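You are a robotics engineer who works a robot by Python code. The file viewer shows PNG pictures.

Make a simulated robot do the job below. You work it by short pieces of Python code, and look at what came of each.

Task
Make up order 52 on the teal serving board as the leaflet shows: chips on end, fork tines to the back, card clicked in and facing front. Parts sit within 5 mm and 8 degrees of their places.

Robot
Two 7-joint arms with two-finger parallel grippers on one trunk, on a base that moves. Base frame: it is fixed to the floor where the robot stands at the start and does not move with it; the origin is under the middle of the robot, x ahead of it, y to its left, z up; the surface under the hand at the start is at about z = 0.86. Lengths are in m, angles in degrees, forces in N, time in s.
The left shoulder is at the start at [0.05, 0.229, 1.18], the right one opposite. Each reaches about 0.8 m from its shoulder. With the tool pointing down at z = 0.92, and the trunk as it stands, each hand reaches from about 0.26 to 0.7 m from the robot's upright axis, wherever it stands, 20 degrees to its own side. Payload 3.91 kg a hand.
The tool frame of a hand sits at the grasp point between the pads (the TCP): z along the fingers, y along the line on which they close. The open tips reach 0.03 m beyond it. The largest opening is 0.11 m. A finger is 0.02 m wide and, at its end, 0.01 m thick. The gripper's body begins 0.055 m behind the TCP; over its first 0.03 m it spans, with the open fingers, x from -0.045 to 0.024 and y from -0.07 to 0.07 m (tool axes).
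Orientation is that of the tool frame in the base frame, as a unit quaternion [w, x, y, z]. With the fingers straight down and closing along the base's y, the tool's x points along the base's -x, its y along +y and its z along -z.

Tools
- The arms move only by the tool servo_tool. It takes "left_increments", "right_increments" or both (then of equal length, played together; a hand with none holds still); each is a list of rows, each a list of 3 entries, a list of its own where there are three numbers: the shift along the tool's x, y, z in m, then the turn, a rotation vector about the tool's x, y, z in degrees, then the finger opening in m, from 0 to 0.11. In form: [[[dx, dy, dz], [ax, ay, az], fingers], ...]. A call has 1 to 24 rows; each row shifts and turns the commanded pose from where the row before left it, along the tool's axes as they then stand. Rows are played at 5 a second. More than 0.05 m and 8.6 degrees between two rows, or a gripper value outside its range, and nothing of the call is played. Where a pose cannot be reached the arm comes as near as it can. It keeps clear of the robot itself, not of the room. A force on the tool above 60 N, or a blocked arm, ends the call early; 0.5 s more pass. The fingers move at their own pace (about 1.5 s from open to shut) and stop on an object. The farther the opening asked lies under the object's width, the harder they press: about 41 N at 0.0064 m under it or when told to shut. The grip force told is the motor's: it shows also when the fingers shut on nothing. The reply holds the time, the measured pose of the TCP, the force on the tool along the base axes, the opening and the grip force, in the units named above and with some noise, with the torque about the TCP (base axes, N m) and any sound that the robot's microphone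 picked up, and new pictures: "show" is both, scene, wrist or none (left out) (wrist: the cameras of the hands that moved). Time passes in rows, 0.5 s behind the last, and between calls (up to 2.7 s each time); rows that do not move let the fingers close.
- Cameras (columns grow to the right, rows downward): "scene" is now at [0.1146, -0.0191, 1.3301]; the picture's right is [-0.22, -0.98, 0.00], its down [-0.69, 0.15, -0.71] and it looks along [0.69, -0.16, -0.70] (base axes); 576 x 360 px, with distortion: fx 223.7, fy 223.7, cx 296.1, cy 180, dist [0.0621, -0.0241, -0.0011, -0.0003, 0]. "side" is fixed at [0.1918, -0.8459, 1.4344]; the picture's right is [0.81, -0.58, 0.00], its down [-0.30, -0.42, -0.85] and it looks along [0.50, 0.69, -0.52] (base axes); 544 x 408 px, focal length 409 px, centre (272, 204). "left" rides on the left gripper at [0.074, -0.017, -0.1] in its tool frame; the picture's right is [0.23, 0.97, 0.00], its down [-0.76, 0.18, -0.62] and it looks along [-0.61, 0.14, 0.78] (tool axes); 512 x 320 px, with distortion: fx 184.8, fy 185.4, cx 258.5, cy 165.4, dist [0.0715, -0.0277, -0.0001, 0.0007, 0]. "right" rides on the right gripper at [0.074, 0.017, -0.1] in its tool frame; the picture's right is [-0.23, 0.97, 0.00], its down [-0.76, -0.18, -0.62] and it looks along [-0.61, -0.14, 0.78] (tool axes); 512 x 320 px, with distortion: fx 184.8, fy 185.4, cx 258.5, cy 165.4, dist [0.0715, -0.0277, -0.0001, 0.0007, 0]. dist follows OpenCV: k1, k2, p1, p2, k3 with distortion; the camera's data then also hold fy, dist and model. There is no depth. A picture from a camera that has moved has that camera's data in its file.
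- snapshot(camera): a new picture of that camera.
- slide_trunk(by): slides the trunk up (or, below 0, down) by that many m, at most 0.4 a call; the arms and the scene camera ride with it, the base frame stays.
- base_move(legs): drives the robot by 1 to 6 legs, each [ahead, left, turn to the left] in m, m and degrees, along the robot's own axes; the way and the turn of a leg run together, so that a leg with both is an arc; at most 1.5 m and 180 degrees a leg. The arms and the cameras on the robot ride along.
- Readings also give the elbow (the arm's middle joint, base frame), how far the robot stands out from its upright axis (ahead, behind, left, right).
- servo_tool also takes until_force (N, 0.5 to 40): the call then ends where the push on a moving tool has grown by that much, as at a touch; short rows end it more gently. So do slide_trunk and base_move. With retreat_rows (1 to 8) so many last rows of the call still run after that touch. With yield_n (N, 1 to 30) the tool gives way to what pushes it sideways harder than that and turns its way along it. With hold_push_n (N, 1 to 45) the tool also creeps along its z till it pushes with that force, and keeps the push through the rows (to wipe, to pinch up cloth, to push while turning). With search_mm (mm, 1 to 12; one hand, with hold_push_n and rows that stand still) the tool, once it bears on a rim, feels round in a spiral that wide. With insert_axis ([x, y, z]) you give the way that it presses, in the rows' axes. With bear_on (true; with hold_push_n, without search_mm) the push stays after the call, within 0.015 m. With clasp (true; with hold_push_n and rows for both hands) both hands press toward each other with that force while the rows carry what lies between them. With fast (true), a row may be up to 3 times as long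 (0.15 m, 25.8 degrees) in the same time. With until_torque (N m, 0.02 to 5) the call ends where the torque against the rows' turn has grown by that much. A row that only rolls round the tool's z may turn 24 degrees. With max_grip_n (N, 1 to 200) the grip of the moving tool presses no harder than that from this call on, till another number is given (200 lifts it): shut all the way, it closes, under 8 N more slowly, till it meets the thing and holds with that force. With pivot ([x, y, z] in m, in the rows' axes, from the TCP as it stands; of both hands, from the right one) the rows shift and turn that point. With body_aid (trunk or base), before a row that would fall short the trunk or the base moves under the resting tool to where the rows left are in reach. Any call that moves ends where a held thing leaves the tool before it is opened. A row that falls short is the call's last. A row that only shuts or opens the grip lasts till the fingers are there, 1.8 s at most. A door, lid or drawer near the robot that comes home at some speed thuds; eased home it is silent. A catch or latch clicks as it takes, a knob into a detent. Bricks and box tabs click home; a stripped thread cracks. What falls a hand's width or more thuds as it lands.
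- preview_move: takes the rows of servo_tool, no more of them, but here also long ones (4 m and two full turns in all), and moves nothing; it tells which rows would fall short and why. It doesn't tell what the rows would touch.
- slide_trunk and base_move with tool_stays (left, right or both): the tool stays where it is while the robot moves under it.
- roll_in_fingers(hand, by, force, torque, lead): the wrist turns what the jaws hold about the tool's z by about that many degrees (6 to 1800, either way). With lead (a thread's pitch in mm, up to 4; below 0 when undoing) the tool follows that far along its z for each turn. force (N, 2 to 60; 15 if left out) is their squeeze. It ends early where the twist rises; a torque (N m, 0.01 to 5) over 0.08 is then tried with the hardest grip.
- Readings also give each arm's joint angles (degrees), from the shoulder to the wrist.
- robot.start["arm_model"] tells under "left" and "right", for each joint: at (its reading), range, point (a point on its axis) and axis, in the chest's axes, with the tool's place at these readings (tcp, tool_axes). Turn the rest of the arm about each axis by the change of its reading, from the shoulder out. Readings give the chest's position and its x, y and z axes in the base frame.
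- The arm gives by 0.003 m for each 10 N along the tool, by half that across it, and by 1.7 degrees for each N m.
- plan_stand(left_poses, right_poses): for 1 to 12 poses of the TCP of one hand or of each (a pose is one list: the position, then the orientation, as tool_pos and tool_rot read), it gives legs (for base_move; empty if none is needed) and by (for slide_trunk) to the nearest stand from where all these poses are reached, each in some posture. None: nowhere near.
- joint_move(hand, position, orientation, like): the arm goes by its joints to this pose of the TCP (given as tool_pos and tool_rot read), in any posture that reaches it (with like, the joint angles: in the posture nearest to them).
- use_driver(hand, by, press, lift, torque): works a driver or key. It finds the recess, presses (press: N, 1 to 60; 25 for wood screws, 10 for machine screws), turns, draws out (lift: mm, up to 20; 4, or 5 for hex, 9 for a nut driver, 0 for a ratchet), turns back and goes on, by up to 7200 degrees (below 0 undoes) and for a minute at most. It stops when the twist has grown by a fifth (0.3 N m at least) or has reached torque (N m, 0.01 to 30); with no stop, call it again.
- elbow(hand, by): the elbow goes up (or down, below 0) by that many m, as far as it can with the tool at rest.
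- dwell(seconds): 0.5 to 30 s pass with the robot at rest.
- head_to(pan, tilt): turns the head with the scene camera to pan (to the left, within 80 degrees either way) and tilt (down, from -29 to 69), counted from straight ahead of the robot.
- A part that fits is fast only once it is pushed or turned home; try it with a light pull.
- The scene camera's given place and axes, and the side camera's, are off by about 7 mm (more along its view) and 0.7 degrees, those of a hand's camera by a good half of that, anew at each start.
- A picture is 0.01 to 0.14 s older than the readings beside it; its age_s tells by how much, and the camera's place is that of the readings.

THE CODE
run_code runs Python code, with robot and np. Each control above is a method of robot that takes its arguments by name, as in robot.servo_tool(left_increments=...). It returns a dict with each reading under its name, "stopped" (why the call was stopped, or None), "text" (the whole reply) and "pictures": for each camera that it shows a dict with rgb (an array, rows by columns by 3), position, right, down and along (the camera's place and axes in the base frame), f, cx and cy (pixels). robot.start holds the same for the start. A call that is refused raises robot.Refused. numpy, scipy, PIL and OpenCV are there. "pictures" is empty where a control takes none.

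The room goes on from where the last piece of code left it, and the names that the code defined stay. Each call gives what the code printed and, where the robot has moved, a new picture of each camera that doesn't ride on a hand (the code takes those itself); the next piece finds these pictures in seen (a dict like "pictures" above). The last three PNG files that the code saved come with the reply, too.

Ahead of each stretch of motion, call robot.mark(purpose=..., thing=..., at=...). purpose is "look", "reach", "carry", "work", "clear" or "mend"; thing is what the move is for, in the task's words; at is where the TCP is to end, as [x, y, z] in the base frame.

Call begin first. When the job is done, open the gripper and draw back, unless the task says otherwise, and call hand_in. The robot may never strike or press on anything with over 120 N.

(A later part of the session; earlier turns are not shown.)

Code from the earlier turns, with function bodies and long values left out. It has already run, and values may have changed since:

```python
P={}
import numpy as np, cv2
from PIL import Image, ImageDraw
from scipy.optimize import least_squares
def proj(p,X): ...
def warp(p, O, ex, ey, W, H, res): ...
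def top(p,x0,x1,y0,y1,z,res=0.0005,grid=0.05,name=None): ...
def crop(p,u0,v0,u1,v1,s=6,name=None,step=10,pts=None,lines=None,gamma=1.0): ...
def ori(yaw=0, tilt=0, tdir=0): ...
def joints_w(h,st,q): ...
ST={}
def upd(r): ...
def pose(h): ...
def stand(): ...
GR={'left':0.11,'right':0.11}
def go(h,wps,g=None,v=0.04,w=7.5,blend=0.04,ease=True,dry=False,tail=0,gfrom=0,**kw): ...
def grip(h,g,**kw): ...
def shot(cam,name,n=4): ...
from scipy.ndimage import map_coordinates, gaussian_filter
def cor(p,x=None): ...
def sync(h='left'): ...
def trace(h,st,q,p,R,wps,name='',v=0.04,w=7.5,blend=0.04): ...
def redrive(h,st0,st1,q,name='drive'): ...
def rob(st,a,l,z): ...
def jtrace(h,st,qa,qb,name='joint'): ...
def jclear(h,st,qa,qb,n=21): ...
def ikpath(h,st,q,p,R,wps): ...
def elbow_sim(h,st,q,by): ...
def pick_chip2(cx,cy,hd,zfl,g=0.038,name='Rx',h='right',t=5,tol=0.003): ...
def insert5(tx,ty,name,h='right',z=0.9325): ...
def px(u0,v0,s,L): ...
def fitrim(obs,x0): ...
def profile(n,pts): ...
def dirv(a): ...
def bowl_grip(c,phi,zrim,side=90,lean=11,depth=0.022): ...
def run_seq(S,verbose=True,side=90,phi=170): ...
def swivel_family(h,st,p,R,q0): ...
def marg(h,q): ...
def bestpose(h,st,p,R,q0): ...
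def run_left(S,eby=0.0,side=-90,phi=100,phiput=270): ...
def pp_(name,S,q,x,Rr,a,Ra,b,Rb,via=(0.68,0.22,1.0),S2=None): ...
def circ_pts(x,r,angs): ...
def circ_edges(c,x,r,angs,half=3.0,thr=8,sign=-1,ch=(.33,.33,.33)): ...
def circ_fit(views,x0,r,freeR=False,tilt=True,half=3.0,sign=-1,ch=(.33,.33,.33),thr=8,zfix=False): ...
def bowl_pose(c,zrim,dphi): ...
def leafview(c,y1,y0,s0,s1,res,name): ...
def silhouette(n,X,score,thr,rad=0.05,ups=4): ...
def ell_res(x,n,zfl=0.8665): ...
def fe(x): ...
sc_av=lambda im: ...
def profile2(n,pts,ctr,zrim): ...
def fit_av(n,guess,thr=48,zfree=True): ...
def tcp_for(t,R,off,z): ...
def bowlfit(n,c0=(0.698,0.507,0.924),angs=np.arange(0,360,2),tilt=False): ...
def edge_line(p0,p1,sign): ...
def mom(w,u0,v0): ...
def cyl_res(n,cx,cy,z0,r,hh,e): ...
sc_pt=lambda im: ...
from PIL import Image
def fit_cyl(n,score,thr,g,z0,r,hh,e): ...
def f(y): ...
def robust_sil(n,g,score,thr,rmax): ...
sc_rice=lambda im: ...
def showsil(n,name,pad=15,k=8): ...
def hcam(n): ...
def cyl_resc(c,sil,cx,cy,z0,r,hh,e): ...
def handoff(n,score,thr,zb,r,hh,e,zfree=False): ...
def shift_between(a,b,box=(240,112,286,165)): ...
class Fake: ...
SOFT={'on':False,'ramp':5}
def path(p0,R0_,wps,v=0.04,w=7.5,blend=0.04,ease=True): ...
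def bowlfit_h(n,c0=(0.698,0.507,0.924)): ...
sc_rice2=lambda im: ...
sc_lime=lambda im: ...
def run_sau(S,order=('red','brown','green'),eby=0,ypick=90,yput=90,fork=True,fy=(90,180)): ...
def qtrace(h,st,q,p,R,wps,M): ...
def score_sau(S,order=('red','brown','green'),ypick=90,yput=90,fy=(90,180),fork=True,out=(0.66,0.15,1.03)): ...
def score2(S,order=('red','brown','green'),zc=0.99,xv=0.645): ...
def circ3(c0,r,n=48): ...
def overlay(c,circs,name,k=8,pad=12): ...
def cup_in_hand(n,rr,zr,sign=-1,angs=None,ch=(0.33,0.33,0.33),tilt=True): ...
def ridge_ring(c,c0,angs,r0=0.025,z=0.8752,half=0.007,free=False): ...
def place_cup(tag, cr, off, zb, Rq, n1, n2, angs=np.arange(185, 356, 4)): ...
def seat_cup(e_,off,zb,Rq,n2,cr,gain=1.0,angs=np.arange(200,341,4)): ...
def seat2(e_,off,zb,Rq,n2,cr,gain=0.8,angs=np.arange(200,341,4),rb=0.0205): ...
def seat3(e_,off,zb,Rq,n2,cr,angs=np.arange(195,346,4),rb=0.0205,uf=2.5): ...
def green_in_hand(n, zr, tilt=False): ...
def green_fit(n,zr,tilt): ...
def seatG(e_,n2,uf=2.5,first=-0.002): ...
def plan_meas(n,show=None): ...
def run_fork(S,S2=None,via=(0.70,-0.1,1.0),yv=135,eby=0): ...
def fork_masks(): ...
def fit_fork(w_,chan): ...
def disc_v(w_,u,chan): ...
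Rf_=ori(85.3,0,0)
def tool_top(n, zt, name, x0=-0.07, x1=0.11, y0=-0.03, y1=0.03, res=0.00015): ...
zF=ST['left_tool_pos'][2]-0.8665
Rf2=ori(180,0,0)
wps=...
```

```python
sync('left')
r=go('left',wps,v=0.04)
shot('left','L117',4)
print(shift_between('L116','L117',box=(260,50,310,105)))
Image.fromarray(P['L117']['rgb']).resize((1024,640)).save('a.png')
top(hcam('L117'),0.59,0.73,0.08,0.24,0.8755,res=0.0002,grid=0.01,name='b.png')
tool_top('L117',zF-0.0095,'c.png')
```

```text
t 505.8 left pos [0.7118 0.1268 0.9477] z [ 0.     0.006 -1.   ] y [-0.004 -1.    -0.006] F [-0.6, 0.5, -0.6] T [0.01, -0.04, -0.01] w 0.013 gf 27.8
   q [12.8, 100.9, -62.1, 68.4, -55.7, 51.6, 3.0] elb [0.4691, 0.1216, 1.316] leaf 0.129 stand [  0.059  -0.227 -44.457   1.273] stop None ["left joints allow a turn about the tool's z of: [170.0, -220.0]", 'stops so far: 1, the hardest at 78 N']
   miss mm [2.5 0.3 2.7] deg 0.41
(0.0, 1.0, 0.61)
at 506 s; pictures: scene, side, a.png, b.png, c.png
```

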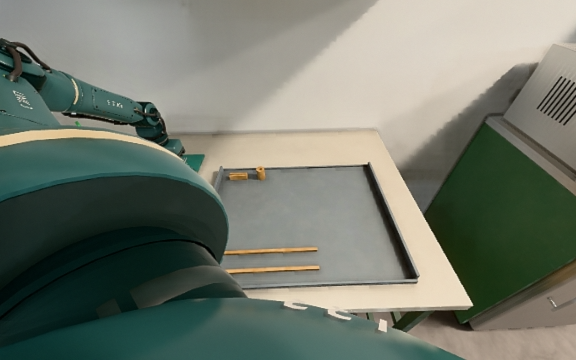

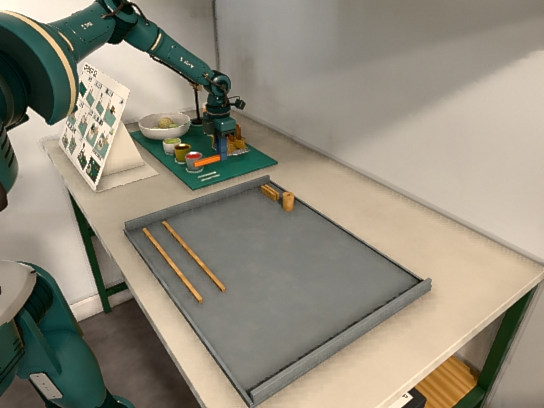

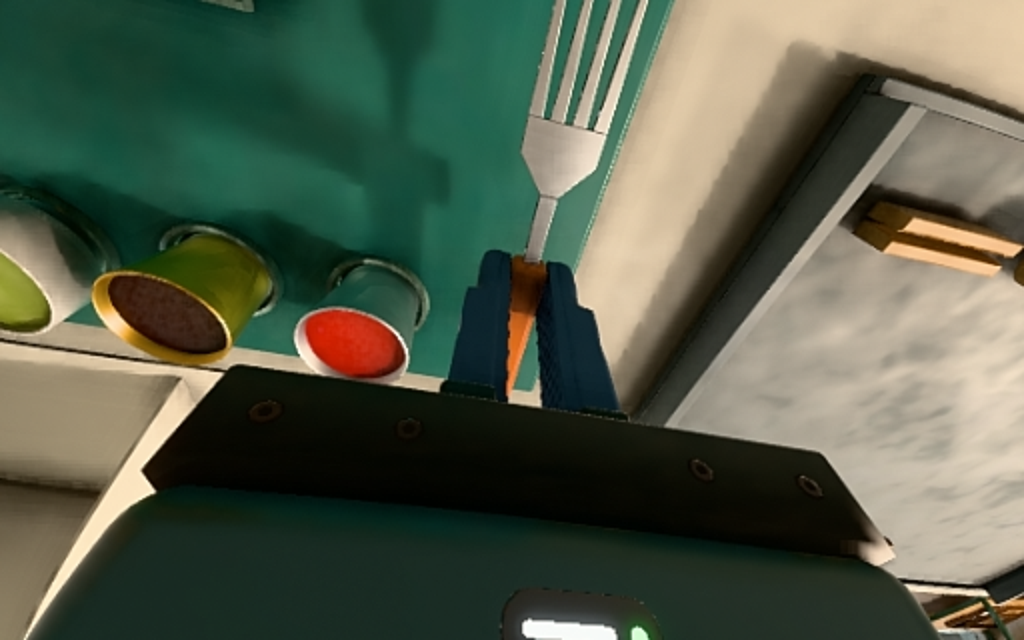

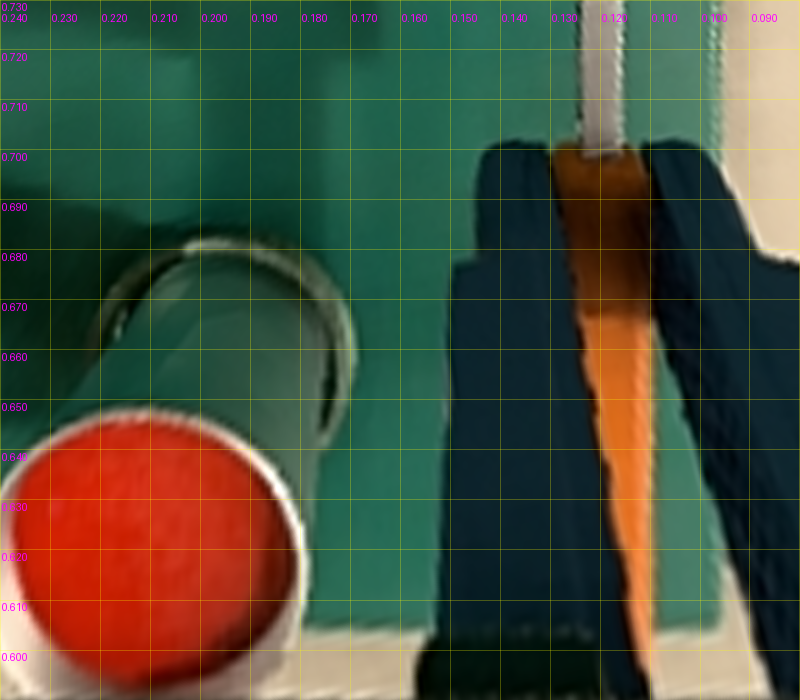

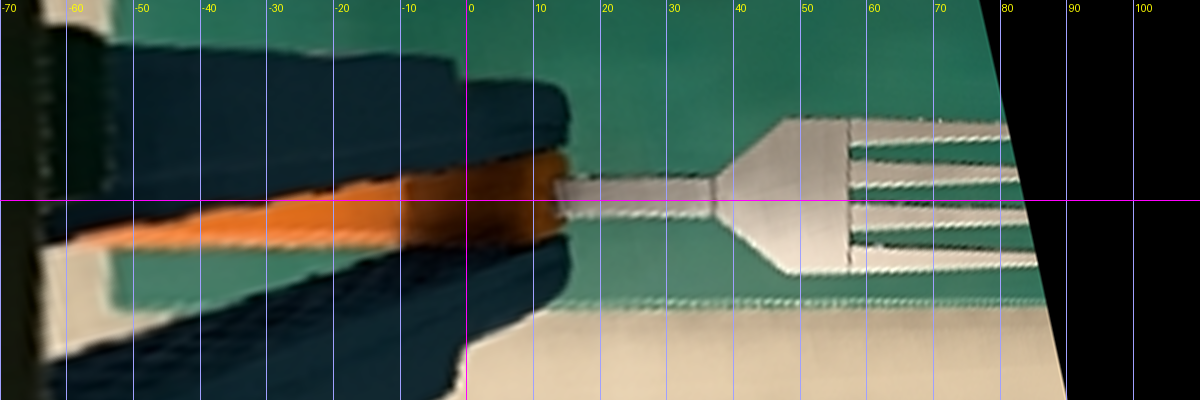

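```python
def board_edge(c,xs,y0=0.092,z=0.8695):
    B_=c['rgb'].astype(np.float32); I=B_[...,0]-B_[...,1]; out=[]
    for x in xs:
        t=np.linspace(y0-0.008,y0+0.008,81); uv=proj(c,np.c_[np.full(81,x),t,np.full(81,z)])
        if uv.min()<1 or uv[:,0].max()>510 or uv[:,1].max()>318: continue
        v=gaussian_filter(map_coordinates(B_[...,0],[uv[:,1],uv[:,0]],order=1),1.0); hi=np.median(v[:12]); lo=np.median(v[-15:])
        if hi-lo<50: continue
        i=np.argmax(v<(hi+lo)/2); out.append((x,np.interp((hi+lo)/2,[v[i],v[i-1]],[t[i],t[i-1]])))
    out=np.array(out); s=least_squares(lambda y:out[:,1]-y[0]-y[1]*(out[:,0]-0.71),[y0,0],loss='cauchy',f_scale=0.0003)
    print('edge y(0.71)=%.4f slope %.2f deg n %d'%(s.x[0],np.degrees(s.x[1]),len(out))); return s.x
def refs(n):
    c=hcam(n); p,R=P[n]['pose']['left']
    xr,k,m=circ_fit([(c,np.arange(0,360,4))],np.array([0.656,0.1958,0.9155,0,0]),0.0255,half=4,sign=-1,thr=4,tilt=False); print('red',xr[:3].round(4),k,round(m,2))
    try: rg=ridge_ring(c,(0.656,0.1955),np.r_[np.arange(-110,10,4)])
    except Exception as e: rg=None; print(e)
    ed=board_edge(c,np.arange(0.715,0.80,0.002))
    print('tcp',p,'x axis',R[:,0].round(4)); return xr,rg,ed
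e67=board_edge(hcam('L67'),np.arange(0.61,0.76,0.002)); r67=ridge_ring(hcam('L67'),(0.655,0.195),np.arange(0,360,4))
def rails_y(c):
    I=c['rgb'].astype(np.float32)[...,0]; res=[]
    for yc in (0.1375,0.1152):
        pts=[]
        for x in np.arange(0.642,0.688,0.002):
            t=np.linspace(yc-0.007,yc+0.007,71); uv=proj(c,np.c_[np.full(71,x),t,np.full(71,0.874)])
            if uv.min()<1: continue
            v=map_coordinates(I,[uv[:,1],uv[:,0]],order=1); w_=np.clip(v-(v.max()+np.median(v))/2,0,None); pts.append((x,(w_*t).sum()/w_.sum()))
        pts=np.array(pts); f_=np.polyfit(pts[:,0]-0.665,pts[:,1],1); res.append(f_); print('rail y %.4f slope %.2f n %d'%(f_[1],np.degrees(f_[0]),len(pts)))
    return res
ra=rails_y(hcam('L67')); yc=(ra[0][1]+ra[1][1])/2; print('rails-ring %.4f rails-edge %.4f'%(yc-r67[1],yc-(e67[0]+e67[1]*(0.665-0.71))), 'cam',hcam('L67')['position'])
xr,rg,ed=refs('L117')
```

```text
edge y(0.71)=0.0912 slope 0.13 deg n 76
ring [0.6544 0.1947] r 0.0250 n 90 w 0.0050 res 0.00013
rail y 0.1367 slope -0.04 n 23
rail y 0.1144 slope 0.11 n 23
rails-ring -0.0692 rails-edge 0.0344 cam [0.62784243 0.04818957 1.12028558]
red [0.6559 0.1958 0.9158] [71] 0.11
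ring [0.6559 0.1955] r 0.0250 n 30 w 0.0035 res 0.00036
edge y(0.71)=0.0940 slope 0.28 deg n 43
tcp [0.7118 0.1268 0.9477] x axis [ 1.    -0.004 -0.   ]
at 506 s; pictures: none, as the robot has not moved
```

```python
sync('left'); SOFT['ramp']=2
Rf2=ori(180.15,0,0)
r=go('left',[(np.array([0.7097,0.1265,0.912]),Rf2)],v=0.015)
shot('left','L118',3)
xr,rg,ed=refs('L118')
p,R=P['L118']['pose']['left']
def fork_err(n,xr,rg,ed):
    p,R=P[n]['pose']['left']
    ys=[xr[1]-0.0003-0.0692,ed[0]+0.0327]+([rg[1]-0.0692] if rg is not None else [])
    mid=p+R@np.array([-0.044,0,0.027]); front=p+R@np.array([0.0098,0,0.027])
    e=np.array([xr[0]-0.0002+0.0638-front[0],np.mean(ys)-mid[1]]); print('ys',np.round(ys,4),'err mm',(e*1000).round(1),'yaw %.2f'%np.degrees(np.arctan2(R[1,0],R[0,0]))); return e
e_=fork_err('L118',xr,rg,ed)
Image.fromarray(P['L118']['rgb']).resize((1024,640)).save('a.png')
shot('side','side34',4); crop(P['side34'],175,135,265,195,12,'b.png')
```

```text
t 507.2 left pos [0.7105 0.1278 0.9128] z [ 0.    -0.002 -1.   ] y [ 0.006 -1.     0.002] F [0.0, -0.5, 0.1] T [-0.04, 0.01, -0.02] w 0.013 gf 27.9
   q [11.9, 96.1, -62.6, 64.6, -56.0, 49.5, 2.3] elb [0.4755, 0.1212, 1.2869] leaf 0.114 stand [  0.059  -0.227 -44.457   1.273] stop None ["left joints allow a turn about the tool's z of: [170.0, -170.0]", 'stops so far: 1, the hardest at 78 N']
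   miss mm [0.8 1.3 0.8] deg 0.23
red [0.6639 0.1921 0.9231] [22] 0.12
ring [0.6562 0.196 ] r 0.0250 n 28 w 0.0033 res 0.00018
edge y(0.71)=0.0944 slope 0.37 deg n 43
tcp [0.7105 0.1278 0.9128] x axis [ 1.     0.006 -0.   ]
ys [0.1226 0.1271 0.1268] err mm [ 7.2 -2. ] yaw 0.34
at 507 s; pictures: scene, side, a.png, b.png
```

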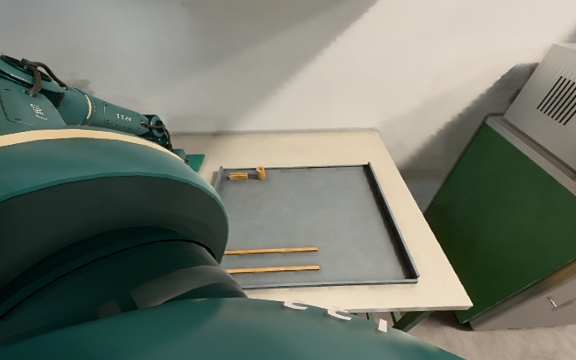

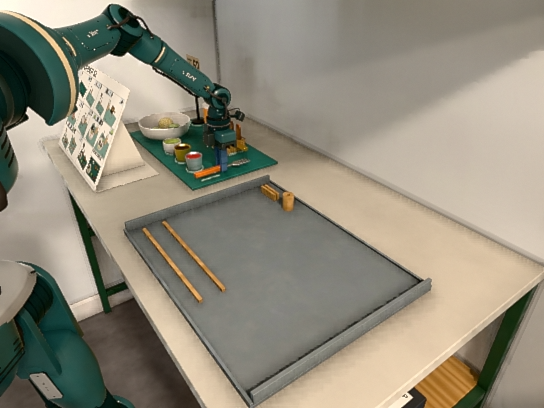

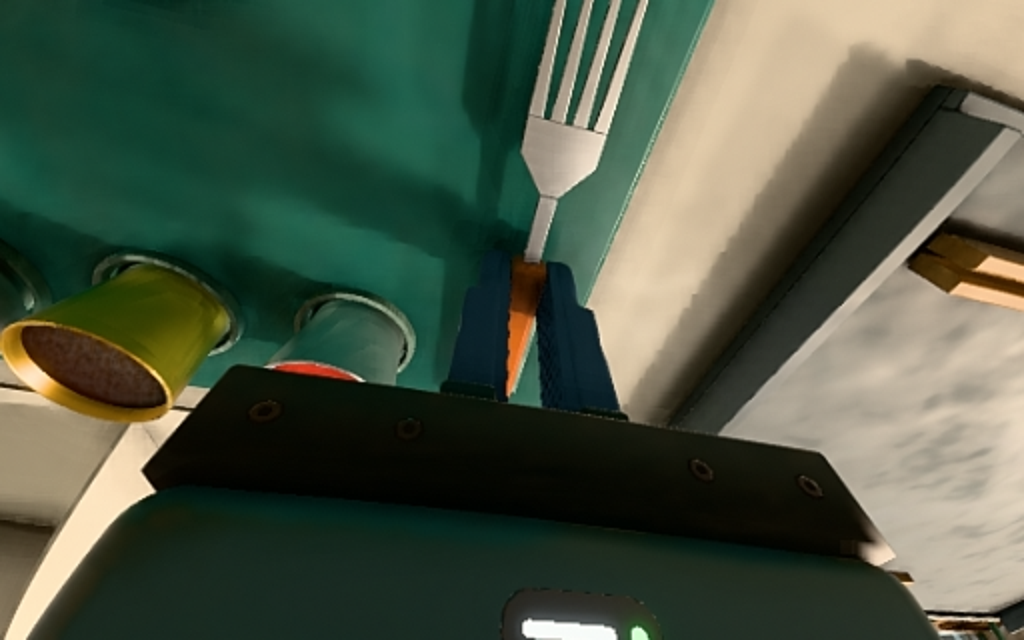

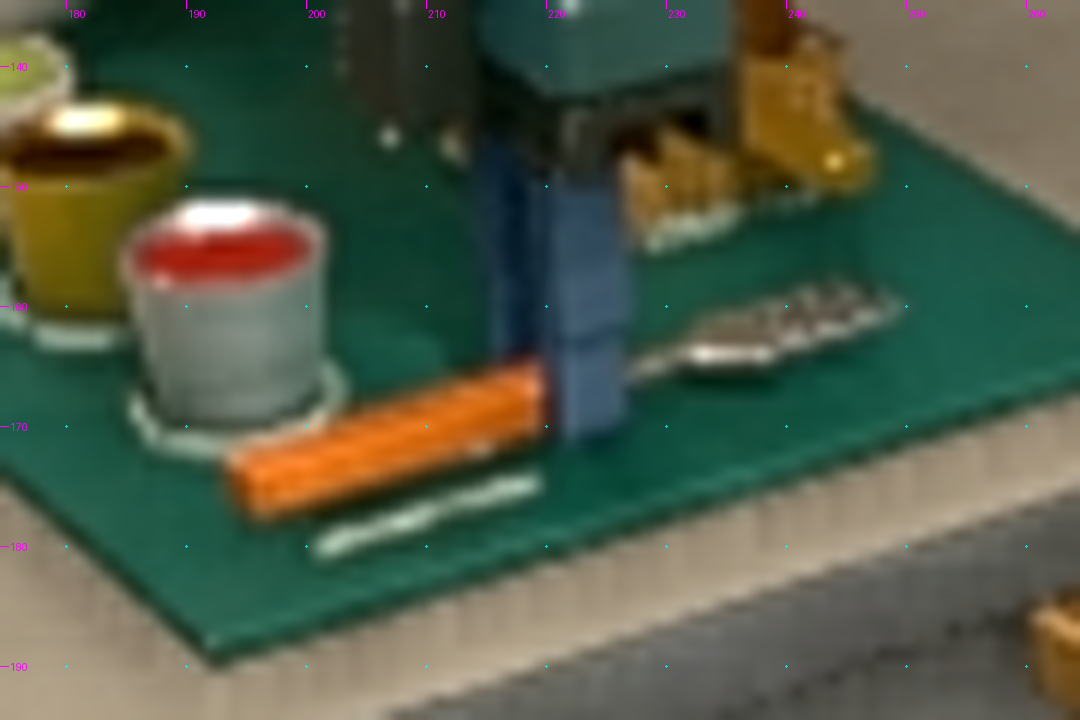

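```python
sync('left'); p=np.array(ST['left_tool_pos']); d_=np.array([-0.0003,-0.0005,0])
go('left',[(p+d_+[0,0,-0.002],Rf2),(np.r_[(p+d_)[:2],0.897],Rf2)],v=0.0025,ease=False,blend=0.001,until_force=2.5)
shot('left','L119',3)
c=hcam('L119'); p,R=P['L119']['pose']['left']
rg=ridge_ring(c,(0.656,0.1955),np.r_[np.arange(-100,10,4)]); ed=board_edge(c,np.arange(0.715,0.80,0.002))
mid=p+R@np.array([-0.044,0,0.027]); front=p+R@np.array([0.0098,0,0.027])
print('bottom z %.4f'%(p[2]-zF),'err x %.1f y %.1f %.1f'%((rg[0]+0.0638-front[0])*1000,(rg[1]-0.0692-mid[1])*1000,(ed[0]+0.0327-mid[1])*1000))
Image.fromarray(P['L119']['rgb']).resize((1024,640)).save('a.png')
shot('side','side35',4); crop(P['side35'],175,135,265,195,12,'b.png')
```

```text
t 509.0 left pos [0.7109 0.1261 0.9011] z [ 0.    -0.002 -1.   ] y [ 0.006 -1.     0.002] F [0.3, -0.8, 0.1] T [0.0, -0.04, 0.01] w 0.013 gf 27.6
   q [11.7, 94.2, -62.3, 63.2, -56.9, 49.2, 2.4] elb [0.4771, 0.1185, 1.2806] leaf 0.111 stand [  0.059  -0.227 -44.457   1.273] stop stopped in row 6 (left hand): the force on the tool changed by as much as was asked; the commanded pose now lies on the row's line, as far along as the tool got ["left joints allow a turn about the tool's z of: [170.0, -170.0]", 'stops so far: 1, the hardest at 78 N', "stopped in row 6 (left hand): the force on the tool changed by as much as was asked; the commanded pose now lies on the row's line, as far along as the tool got"]
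   miss mm [1.5 0.1 4.1] deg 0.23
ring [0.6563 0.1952] r 0.0250 n 28 w 0.0035 res 0.00021
edge y(0.71)=0.0944 slope 0.40 deg n 43
bottom z 0.8702 err x -0.6 y 0.2 1.4
at 509 s; pictures: scene, side, a.png, b.png
```

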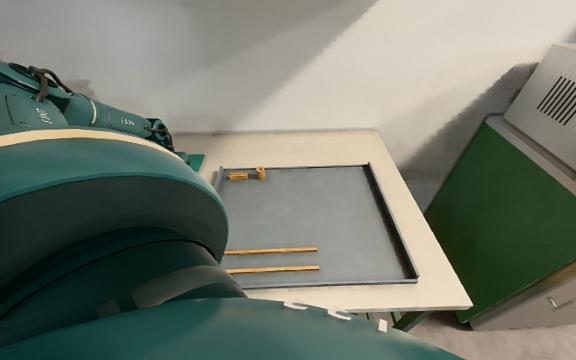

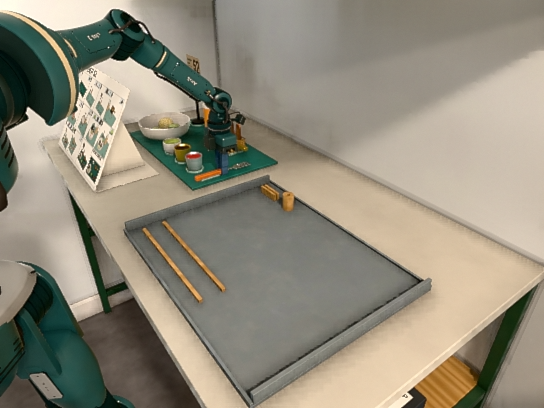

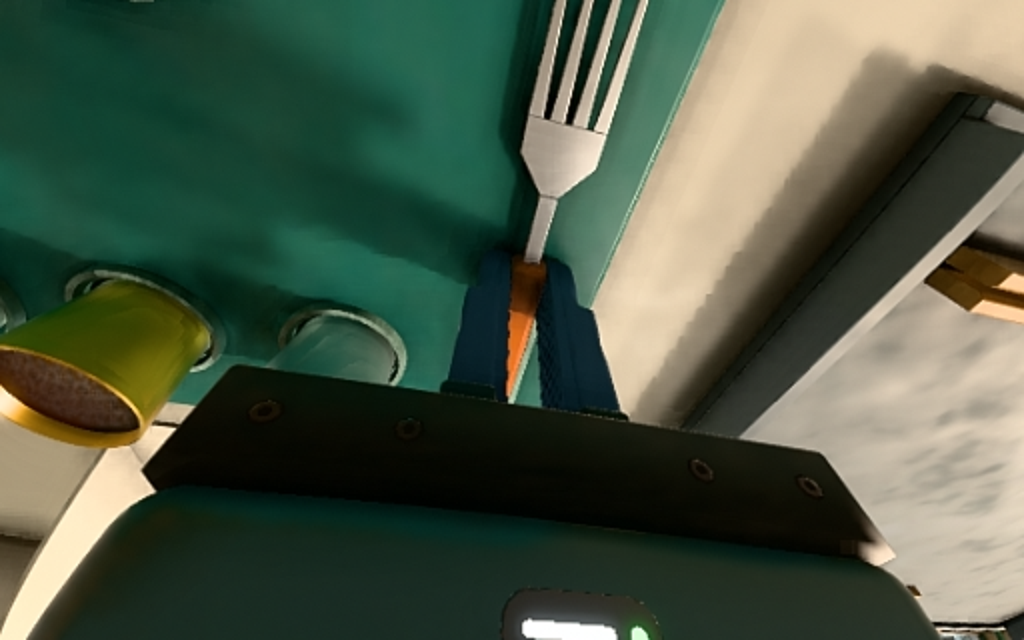

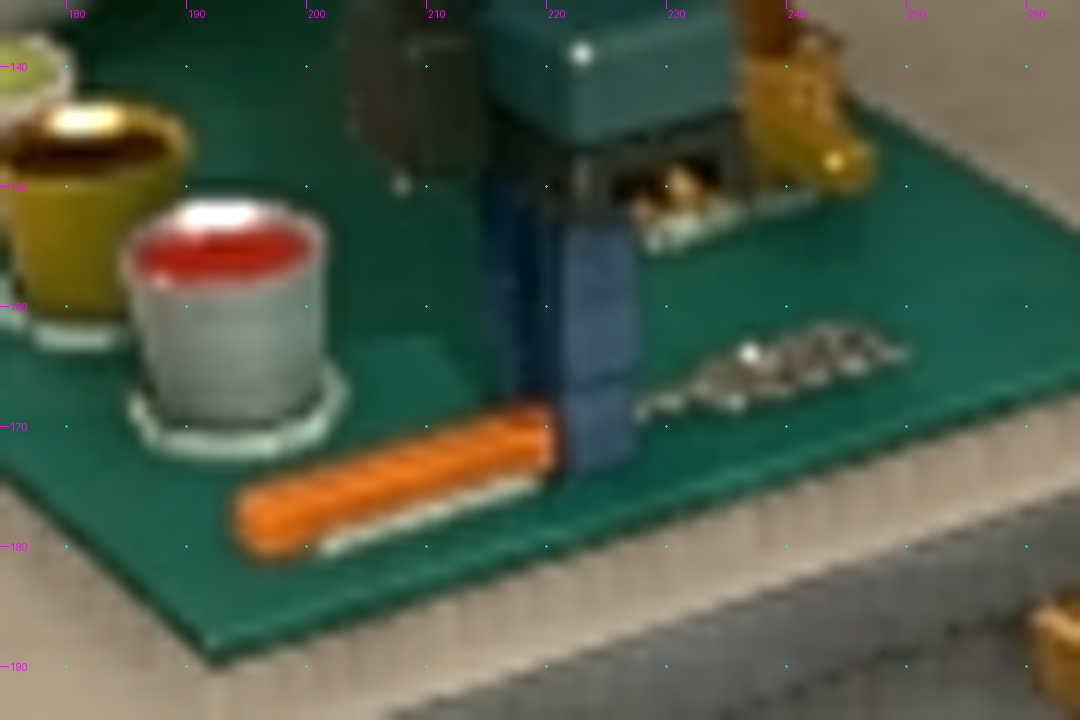

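```python
robot.mark(purpose='clear',thing='fork',at=[0.711,0.126,1.0])
grip('left',0.03)
sync('left'); SOFT['ramp']=2
p=np.array(ST['left_tool_pos'])
r=go('left',[(p+np.array([0,0,0.10]),Rf2)],v=0.035,g=0.06,gfrom=3)
shot('left','L120',4)
Image.fromarray(P['L120']['rgb']).resize((1024,640)).save('a.png')
top(hcam('L120'),0.59,0.82,0.08,0.24,0.878,res=0.00025,grid=0.01,name='b.png')
shot('side','side36',4); crop(P['side36'],125,45,290,200,6,'c.png',step=1000)
```

```text
t 509.8 left pos [0.7108 0.1261 0.9011] z [ 0.    -0.002 -1.   ] y [ 0.006 -1.     0.002] F [0.3, 0.2, 0.2] T [0.01, -0.02, 0.03] w 0.03 gf 0.1
   q [11.7, 94.2, -62.3, 63.2, -56.9, 49.2, 2.4] elb [0.4771, 0.1185, 1.2806] leaf 0.111 stand [  0.059  -0.227 -44.457   1.273] stop None ["left joints allow a turn about the tool's z of: [170.0, -170.0]", 'stops so far: 1, the hardest at 78 N']
t 511.2 left pos [0.7103 0.1255 1.0025] z [ 0.004 -0.004 -1.   ] y [ 0.004 -1.     0.004] F [0.1, -0.2, -0.3] T [-0.03, -0.01, 0.0] w 0.0602 gf 0.1
   q [13.7, 108.7, -61.5, 73.3, -52.0, 54.5, 2.8] elb [0.4545, 0.1239, 1.3549] leaf 0.155 stand [  0.059  -0.227 -44.457   1.273] stop None ["left joints allow a turn about the tool's z of: [180.0, -230.0]", 'stops so far: 1, the hardest at 78 N']
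   miss mm [-1.6  0.4  2.3] deg 0.33
at 511 s; pictures: scene, side, a.png, b.png, c.png
```

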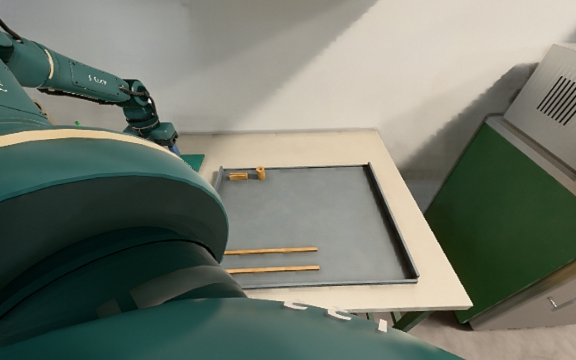

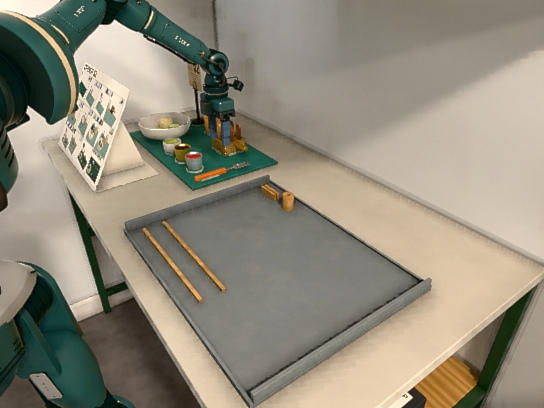

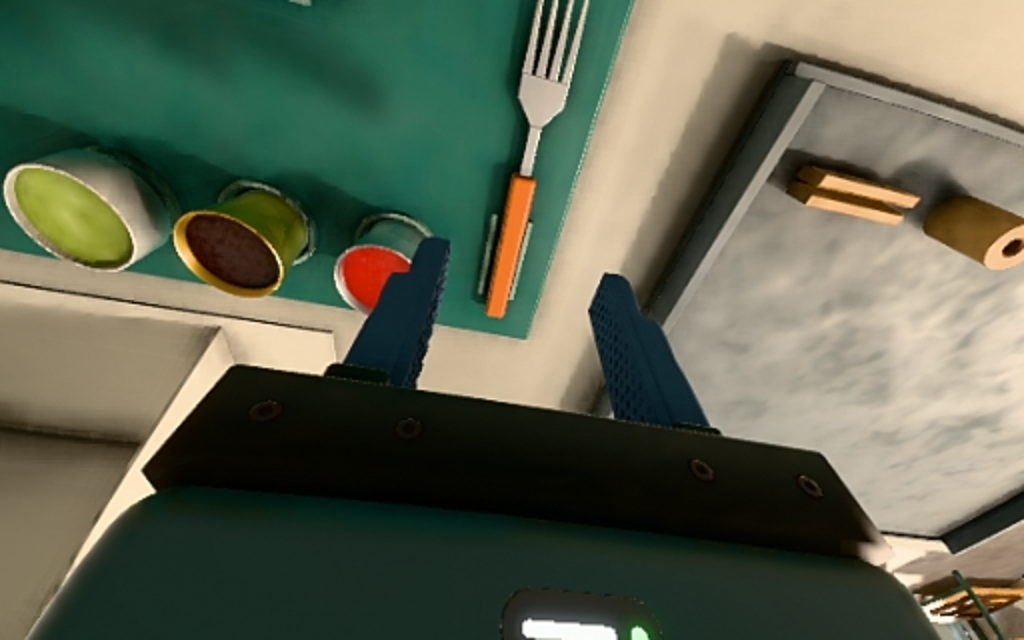

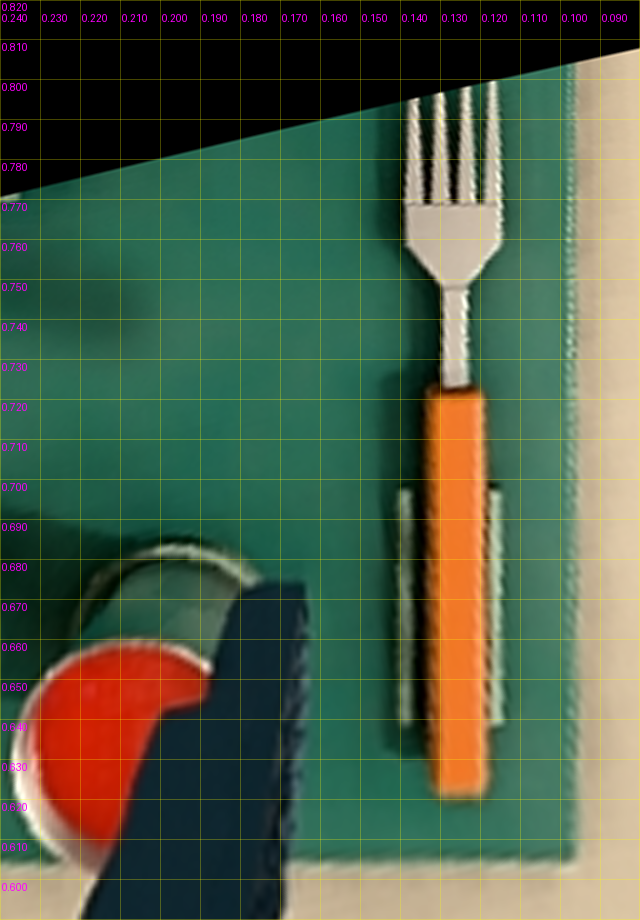

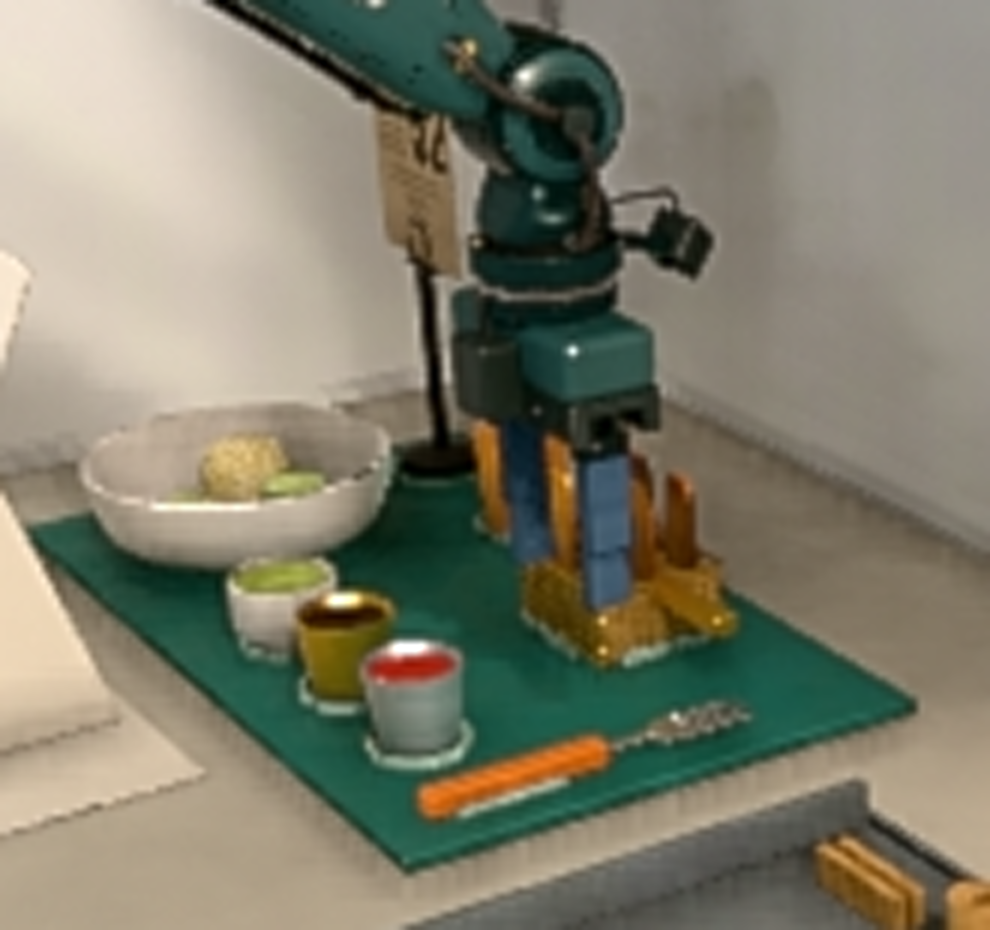

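```python
sync('left'); SOFT['ramp']=2
wps=[(np.array([0.66,0.0,1.06]),Rf2),(np.array([0.58,-0.14,1.07]),Rf2)]
go('left',wps,g=0.08,dry=True)
```

```text
sim n 10 err 0.0002 marg 18 leaf 0.159 q [ -7. 129. -23. 123. -66.  47.  62.] elbow [0.456 0.05  1.457]
every row is in reach
at 511 s; pictures: scene, side
```

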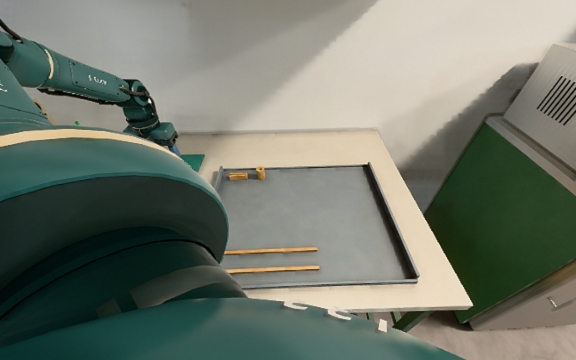

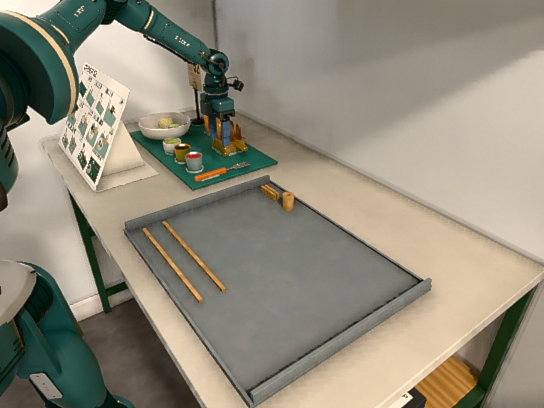

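```python
cs_=cor('side36')
for tp,yw in [((0.70,-0.15,1.04),180),((0.68,-0.2,1.05),130),((0.72,-0.12,1.03),150),((0.66,-0.25,1.03),120)]:
    q=np.radians(ST['left_joint angles']); x,Rr=pose('left')
    q,x,Rr=trace('left',np.array(stand()),q,x,Rr,[(np.array(tp),ori(yw,0,0))],'rest')
    pts=joints_w('left',np.array(stand()),q)[2]
    print('   px',proj(cs_,np.array([pts[3],pts[5],x])).round().tolist())
```

```text
rest     n 9 err 0.0001 marg 30 table 0.103 leaf 0.159 q [-36. 108.  14.  93. -75.  67.  52.] elb [0.514 0.057 1.345] rob [0.13 0.52 0.07]
   px [[140.0, 2.0], [274.0, 67.0], [273.0, 152.0]]
rest     n 11 err 0.0001 marg 10 table 0.102 leaf 0.107 q [  32.   65.  -20.   96. -110.  105.    9.] elb [0.513 0.04  1.168] rob [ 0.14  0.51 -0.1 ]
   px [[155.0, 91.0], [280.0, 68.0], [280.0, 157.0]]
rest     n 9 err 0.0001 marg 19 table 0.102 leaf 0.104 q [  19.   74.  -13.   87. -106.   96.   16.] elb [0.497 0.08  1.194] rob [ 0.1   0.53 -0.08]
   px [[140.0, 76.0], [273.0, 68.0], [273.0, 149.0]]
rest     n 12 err 0.0001 marg 9 table 0.102 leaf 0.099 q [  36.   58.  -26.   97. -115.  106.    4.] elb [0.518 0.004 1.144] rob [ 0.17  0.49 -0.13]
   px [[166.0, 105.0], [288.0, 86.0], [286.0, 177.0]]
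at 511 s; pictures: none, as the robot has not moved
```

```python
wps=[(np.array([0.70,-0.19,1.05]),Rf2)]
robot.mark(purpose='clear',thing='serving board',at=[0.70,-0.19,1.05])
sync('left')
go('left',wps,g=0.08,dry=True)
r=go('left',wps,g=0.08)
shot('side','side37',6); shot('left','L121',3); shot('scene','S30',3)
Image.fromarray(P['side37']['rgb'][40:200,110:300]).resize((1140,960),Image.BICUBIC).save('a.png')
a_=P['side']['rgb']; b_=P['side37']['rgb']
Image.fromarray(np.hstack([a_,b_])).save('b.png')
Image.fromarray(P['L121']['rgb']).resize((1024,640)).save('c.png')
```

```text
sim n 10 err 0.0001 marg 23 leaf 0.159 q [-43. 116.  19.  91. -70.  64.  55.] elbow [0.527 0.023 1.363]
every row is in reach
t 513.7 left pos [ 0.6996 -0.1882  1.0494] z [ 0.004  0.002 -1.   ] y [ 0.002 -1.    -0.002] F [0.9, -0.3, 0.5] T [0.02, -0.05, -0.02] w 0.0799 gf 0.1
   q [-41.5, 117.5, 16.1, 91.2, -68.1, 62.7, 54.2] elb [0.5253, 0.0168, 1.3675] leaf 0.260 stand [  0.06   -0.226 -44.457   1.271] stop None ["left joints allow a turn about the tool's z of: [230.0, -140.0]", 'stops so far: 1, the hardest at 78 N']
   miss mm [-0.4  1.8 -0.6] deg 0.26
at 514 s; pictures: scene, side, a.png, b.png, c.png
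```

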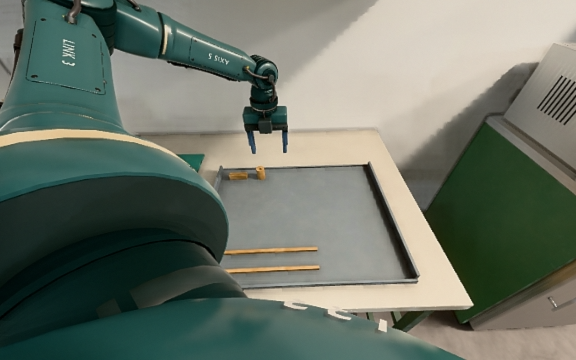

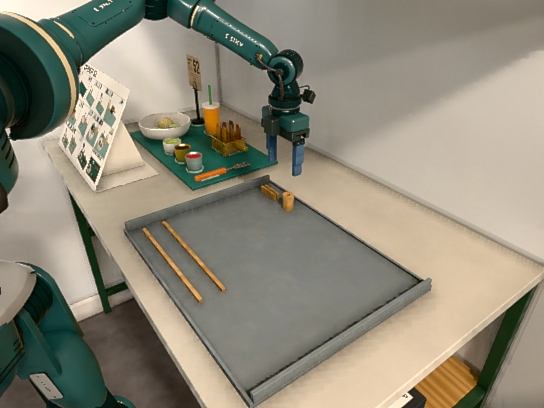

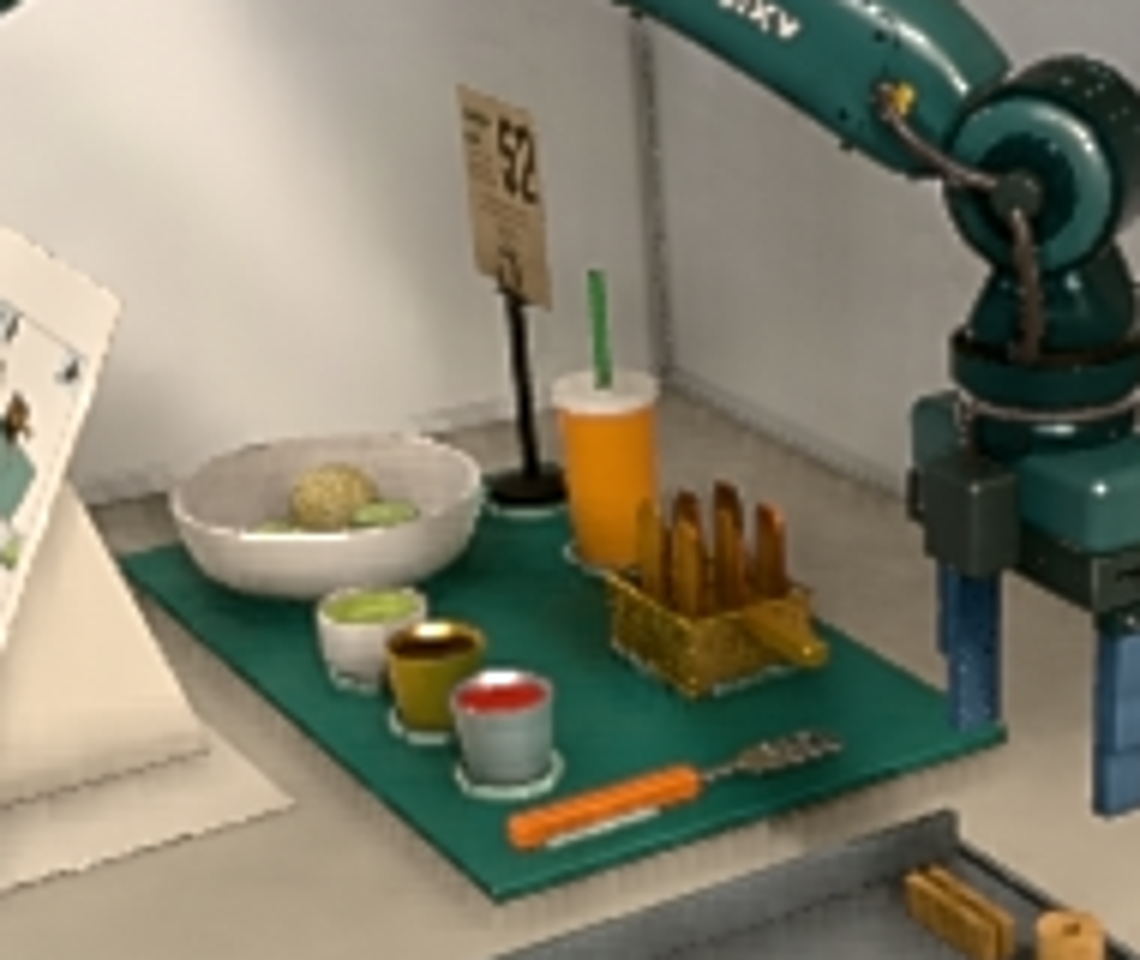

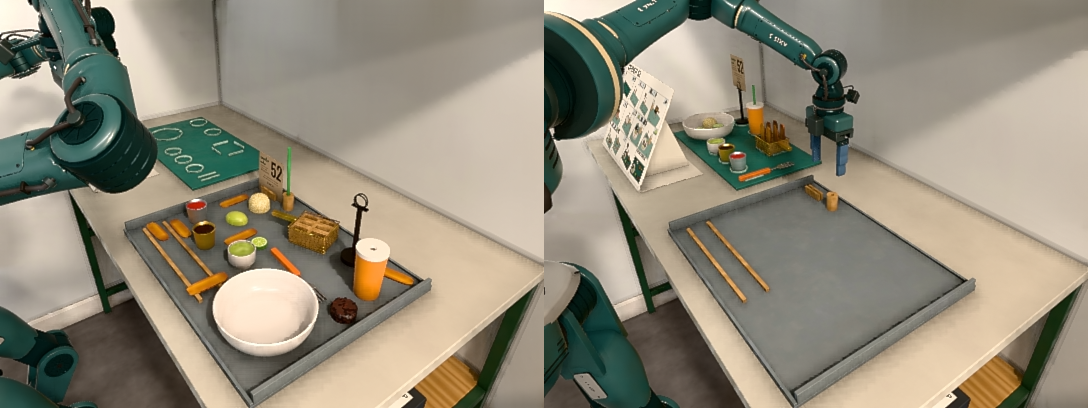

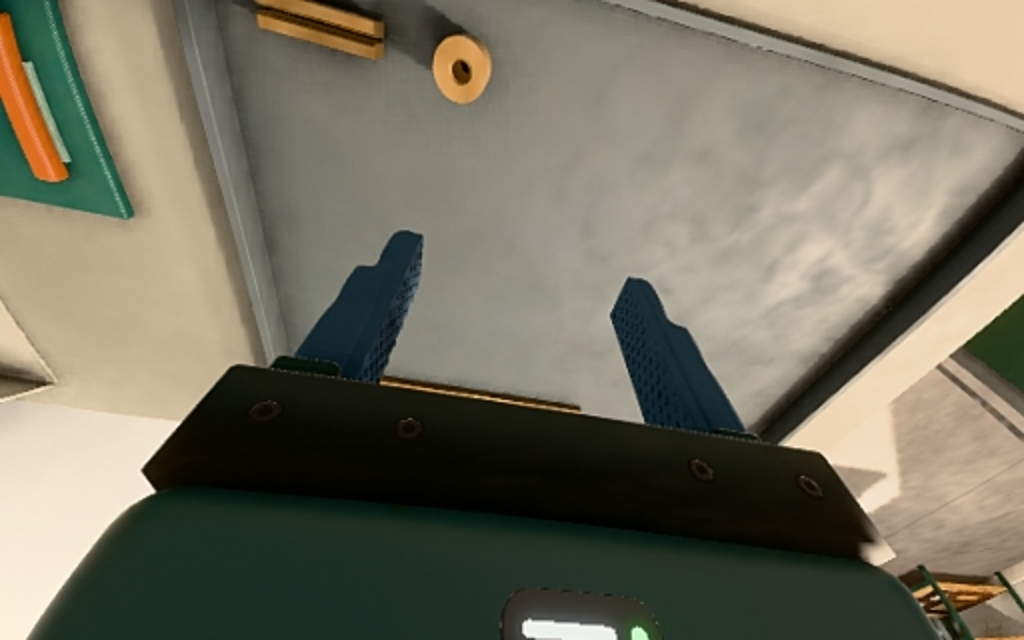

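```python
def sh(a,b,box):
    u0,v0,u1,v1=box; A=P[a]['rgb'].astype(np.float32).mean(2); Bq=P[b]['rgb'].astype(np.float32).mean(2)
    A=cv2.resize(A,None,fx=6,fy=6,interpolation=cv2.INTER_CUBIC); Bq=cv2.resize(Bq,None,fx=6,fy=6,interpolation=cv2.INTER_CUBIC)
    m=cv2.matchTemplate(Bq[(v0-4)*6:(v1+4)*6,(u0-4)*6:(u1+4)*6],A[v0*6:v1*6,u0*6:u1*6],cv2.TM_CCOEFF_NORMED); _,mx,_,loc=cv2.minMaxLoc(m); return round(loc[0]/6-4,2),round(loc[1]/6-4,2),round(mx,2)
for nm,ref,box in [('card','side30',(185,55,203,92)),('stand','side29',(189,95,203,126)),('cup+straw','side29',(202,84,222,120)),('basket+chips','side29',(211,118,250,157)),('bowl rim','side29',(137,124,160,141)),('leaflet','side29',(75,75,135,190)),('tray corner','side',(405,270,435,298)),('board corner','side',(180,180,200,192))]:
    print(nm,sh(ref,'side37',box))
crop(P['side37'],180,48,210,98,18,'a.png',step=5)
crop(P['S27'],82,95,155,145,12,'b.png',step=10)
crop(P['L84'],0,165,85,310,6,'c.png')
```

```text
card (-0.17, 0.0, 0.49)
stand (0.0, 0.0, 0.97)
cup+straw (0.0, -0.17, 0.9)
basket+chips (0.0, 0.0, 0.83)
bowl rim (-0.17, 0.17, 0.94)
leaflet (0.0, 0.0, 0.87)
tray corner (0.0, 0.0, 0.98)
board corner (0.0, 0.0, 0.99)
at 514 s; pictures: a.png, b.png, c.png
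```

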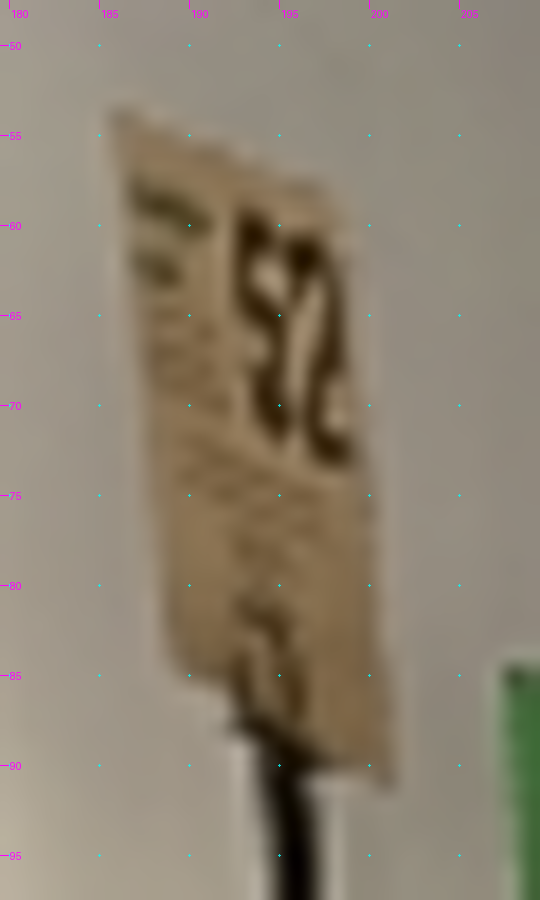

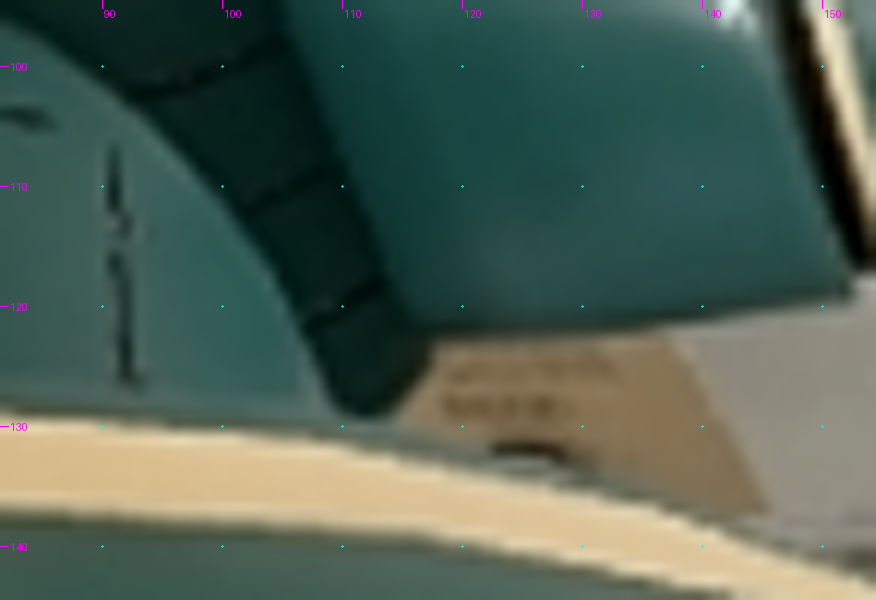

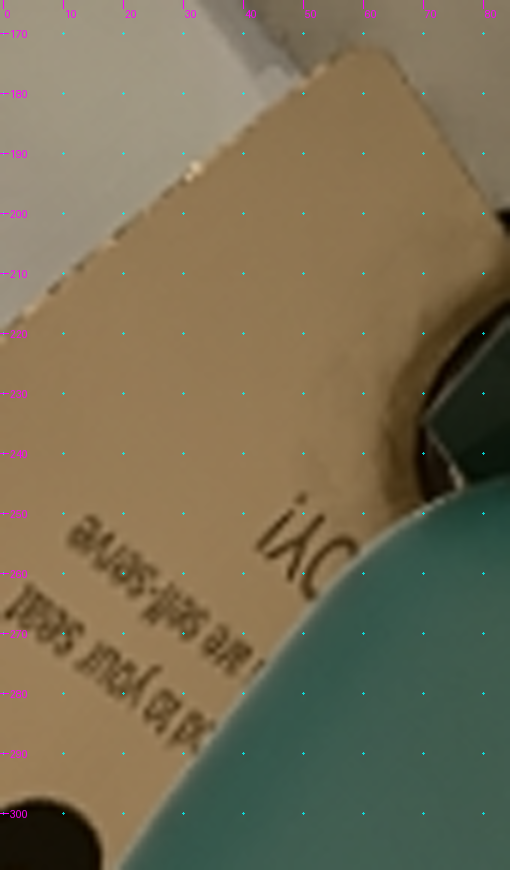

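```python
cs_=cor('side37'); cS=cor('S25')
obs={'TL':[(cs_,(185.3,53.2)),(cS,(89.3,104.2))],'TR':[(cs_,(198.0,57.6)),(cS,(126.8,104.4))]}
X={}
for k,o in obs.items():
    X[k]=least_squares(lambda y:np.concatenate([proj(c,y)[0]-np.array(uv) for c,uv in o]),[0.847,0.547,1.1]).x; print(k,X[k].round(4))
d=X['TL']-X['TR']; print('width %.4f yaw %.1f roll %.1f'%(np.linalg.norm(d),np.degrees(np.arctan2(-d[0],d[1])),np.degrees(np.arctan2(d[2],d[1]))),'mid',((X['TL']+X['TR'])/2).round(4))
print(ST['left_width'],ST['right_width'],ST['left_wrist_force'],ST['right_wrist_force'])
```

```text
TL [0.8495 0.5974 1.1188]
TR [0.8459 0.4916 1.1201]
width 0.1058 yaw -2.0 roll -0.7 mid [0.8477 0.5445 1.1195]
0.0799 0.0324 [0.9, -0.3, 0.5] [-1.0, 0.8, 0.3]
at 514 s; pictures: none, as the robot has not moved
```

Request:
hand_in()

```text
Handed in.
```

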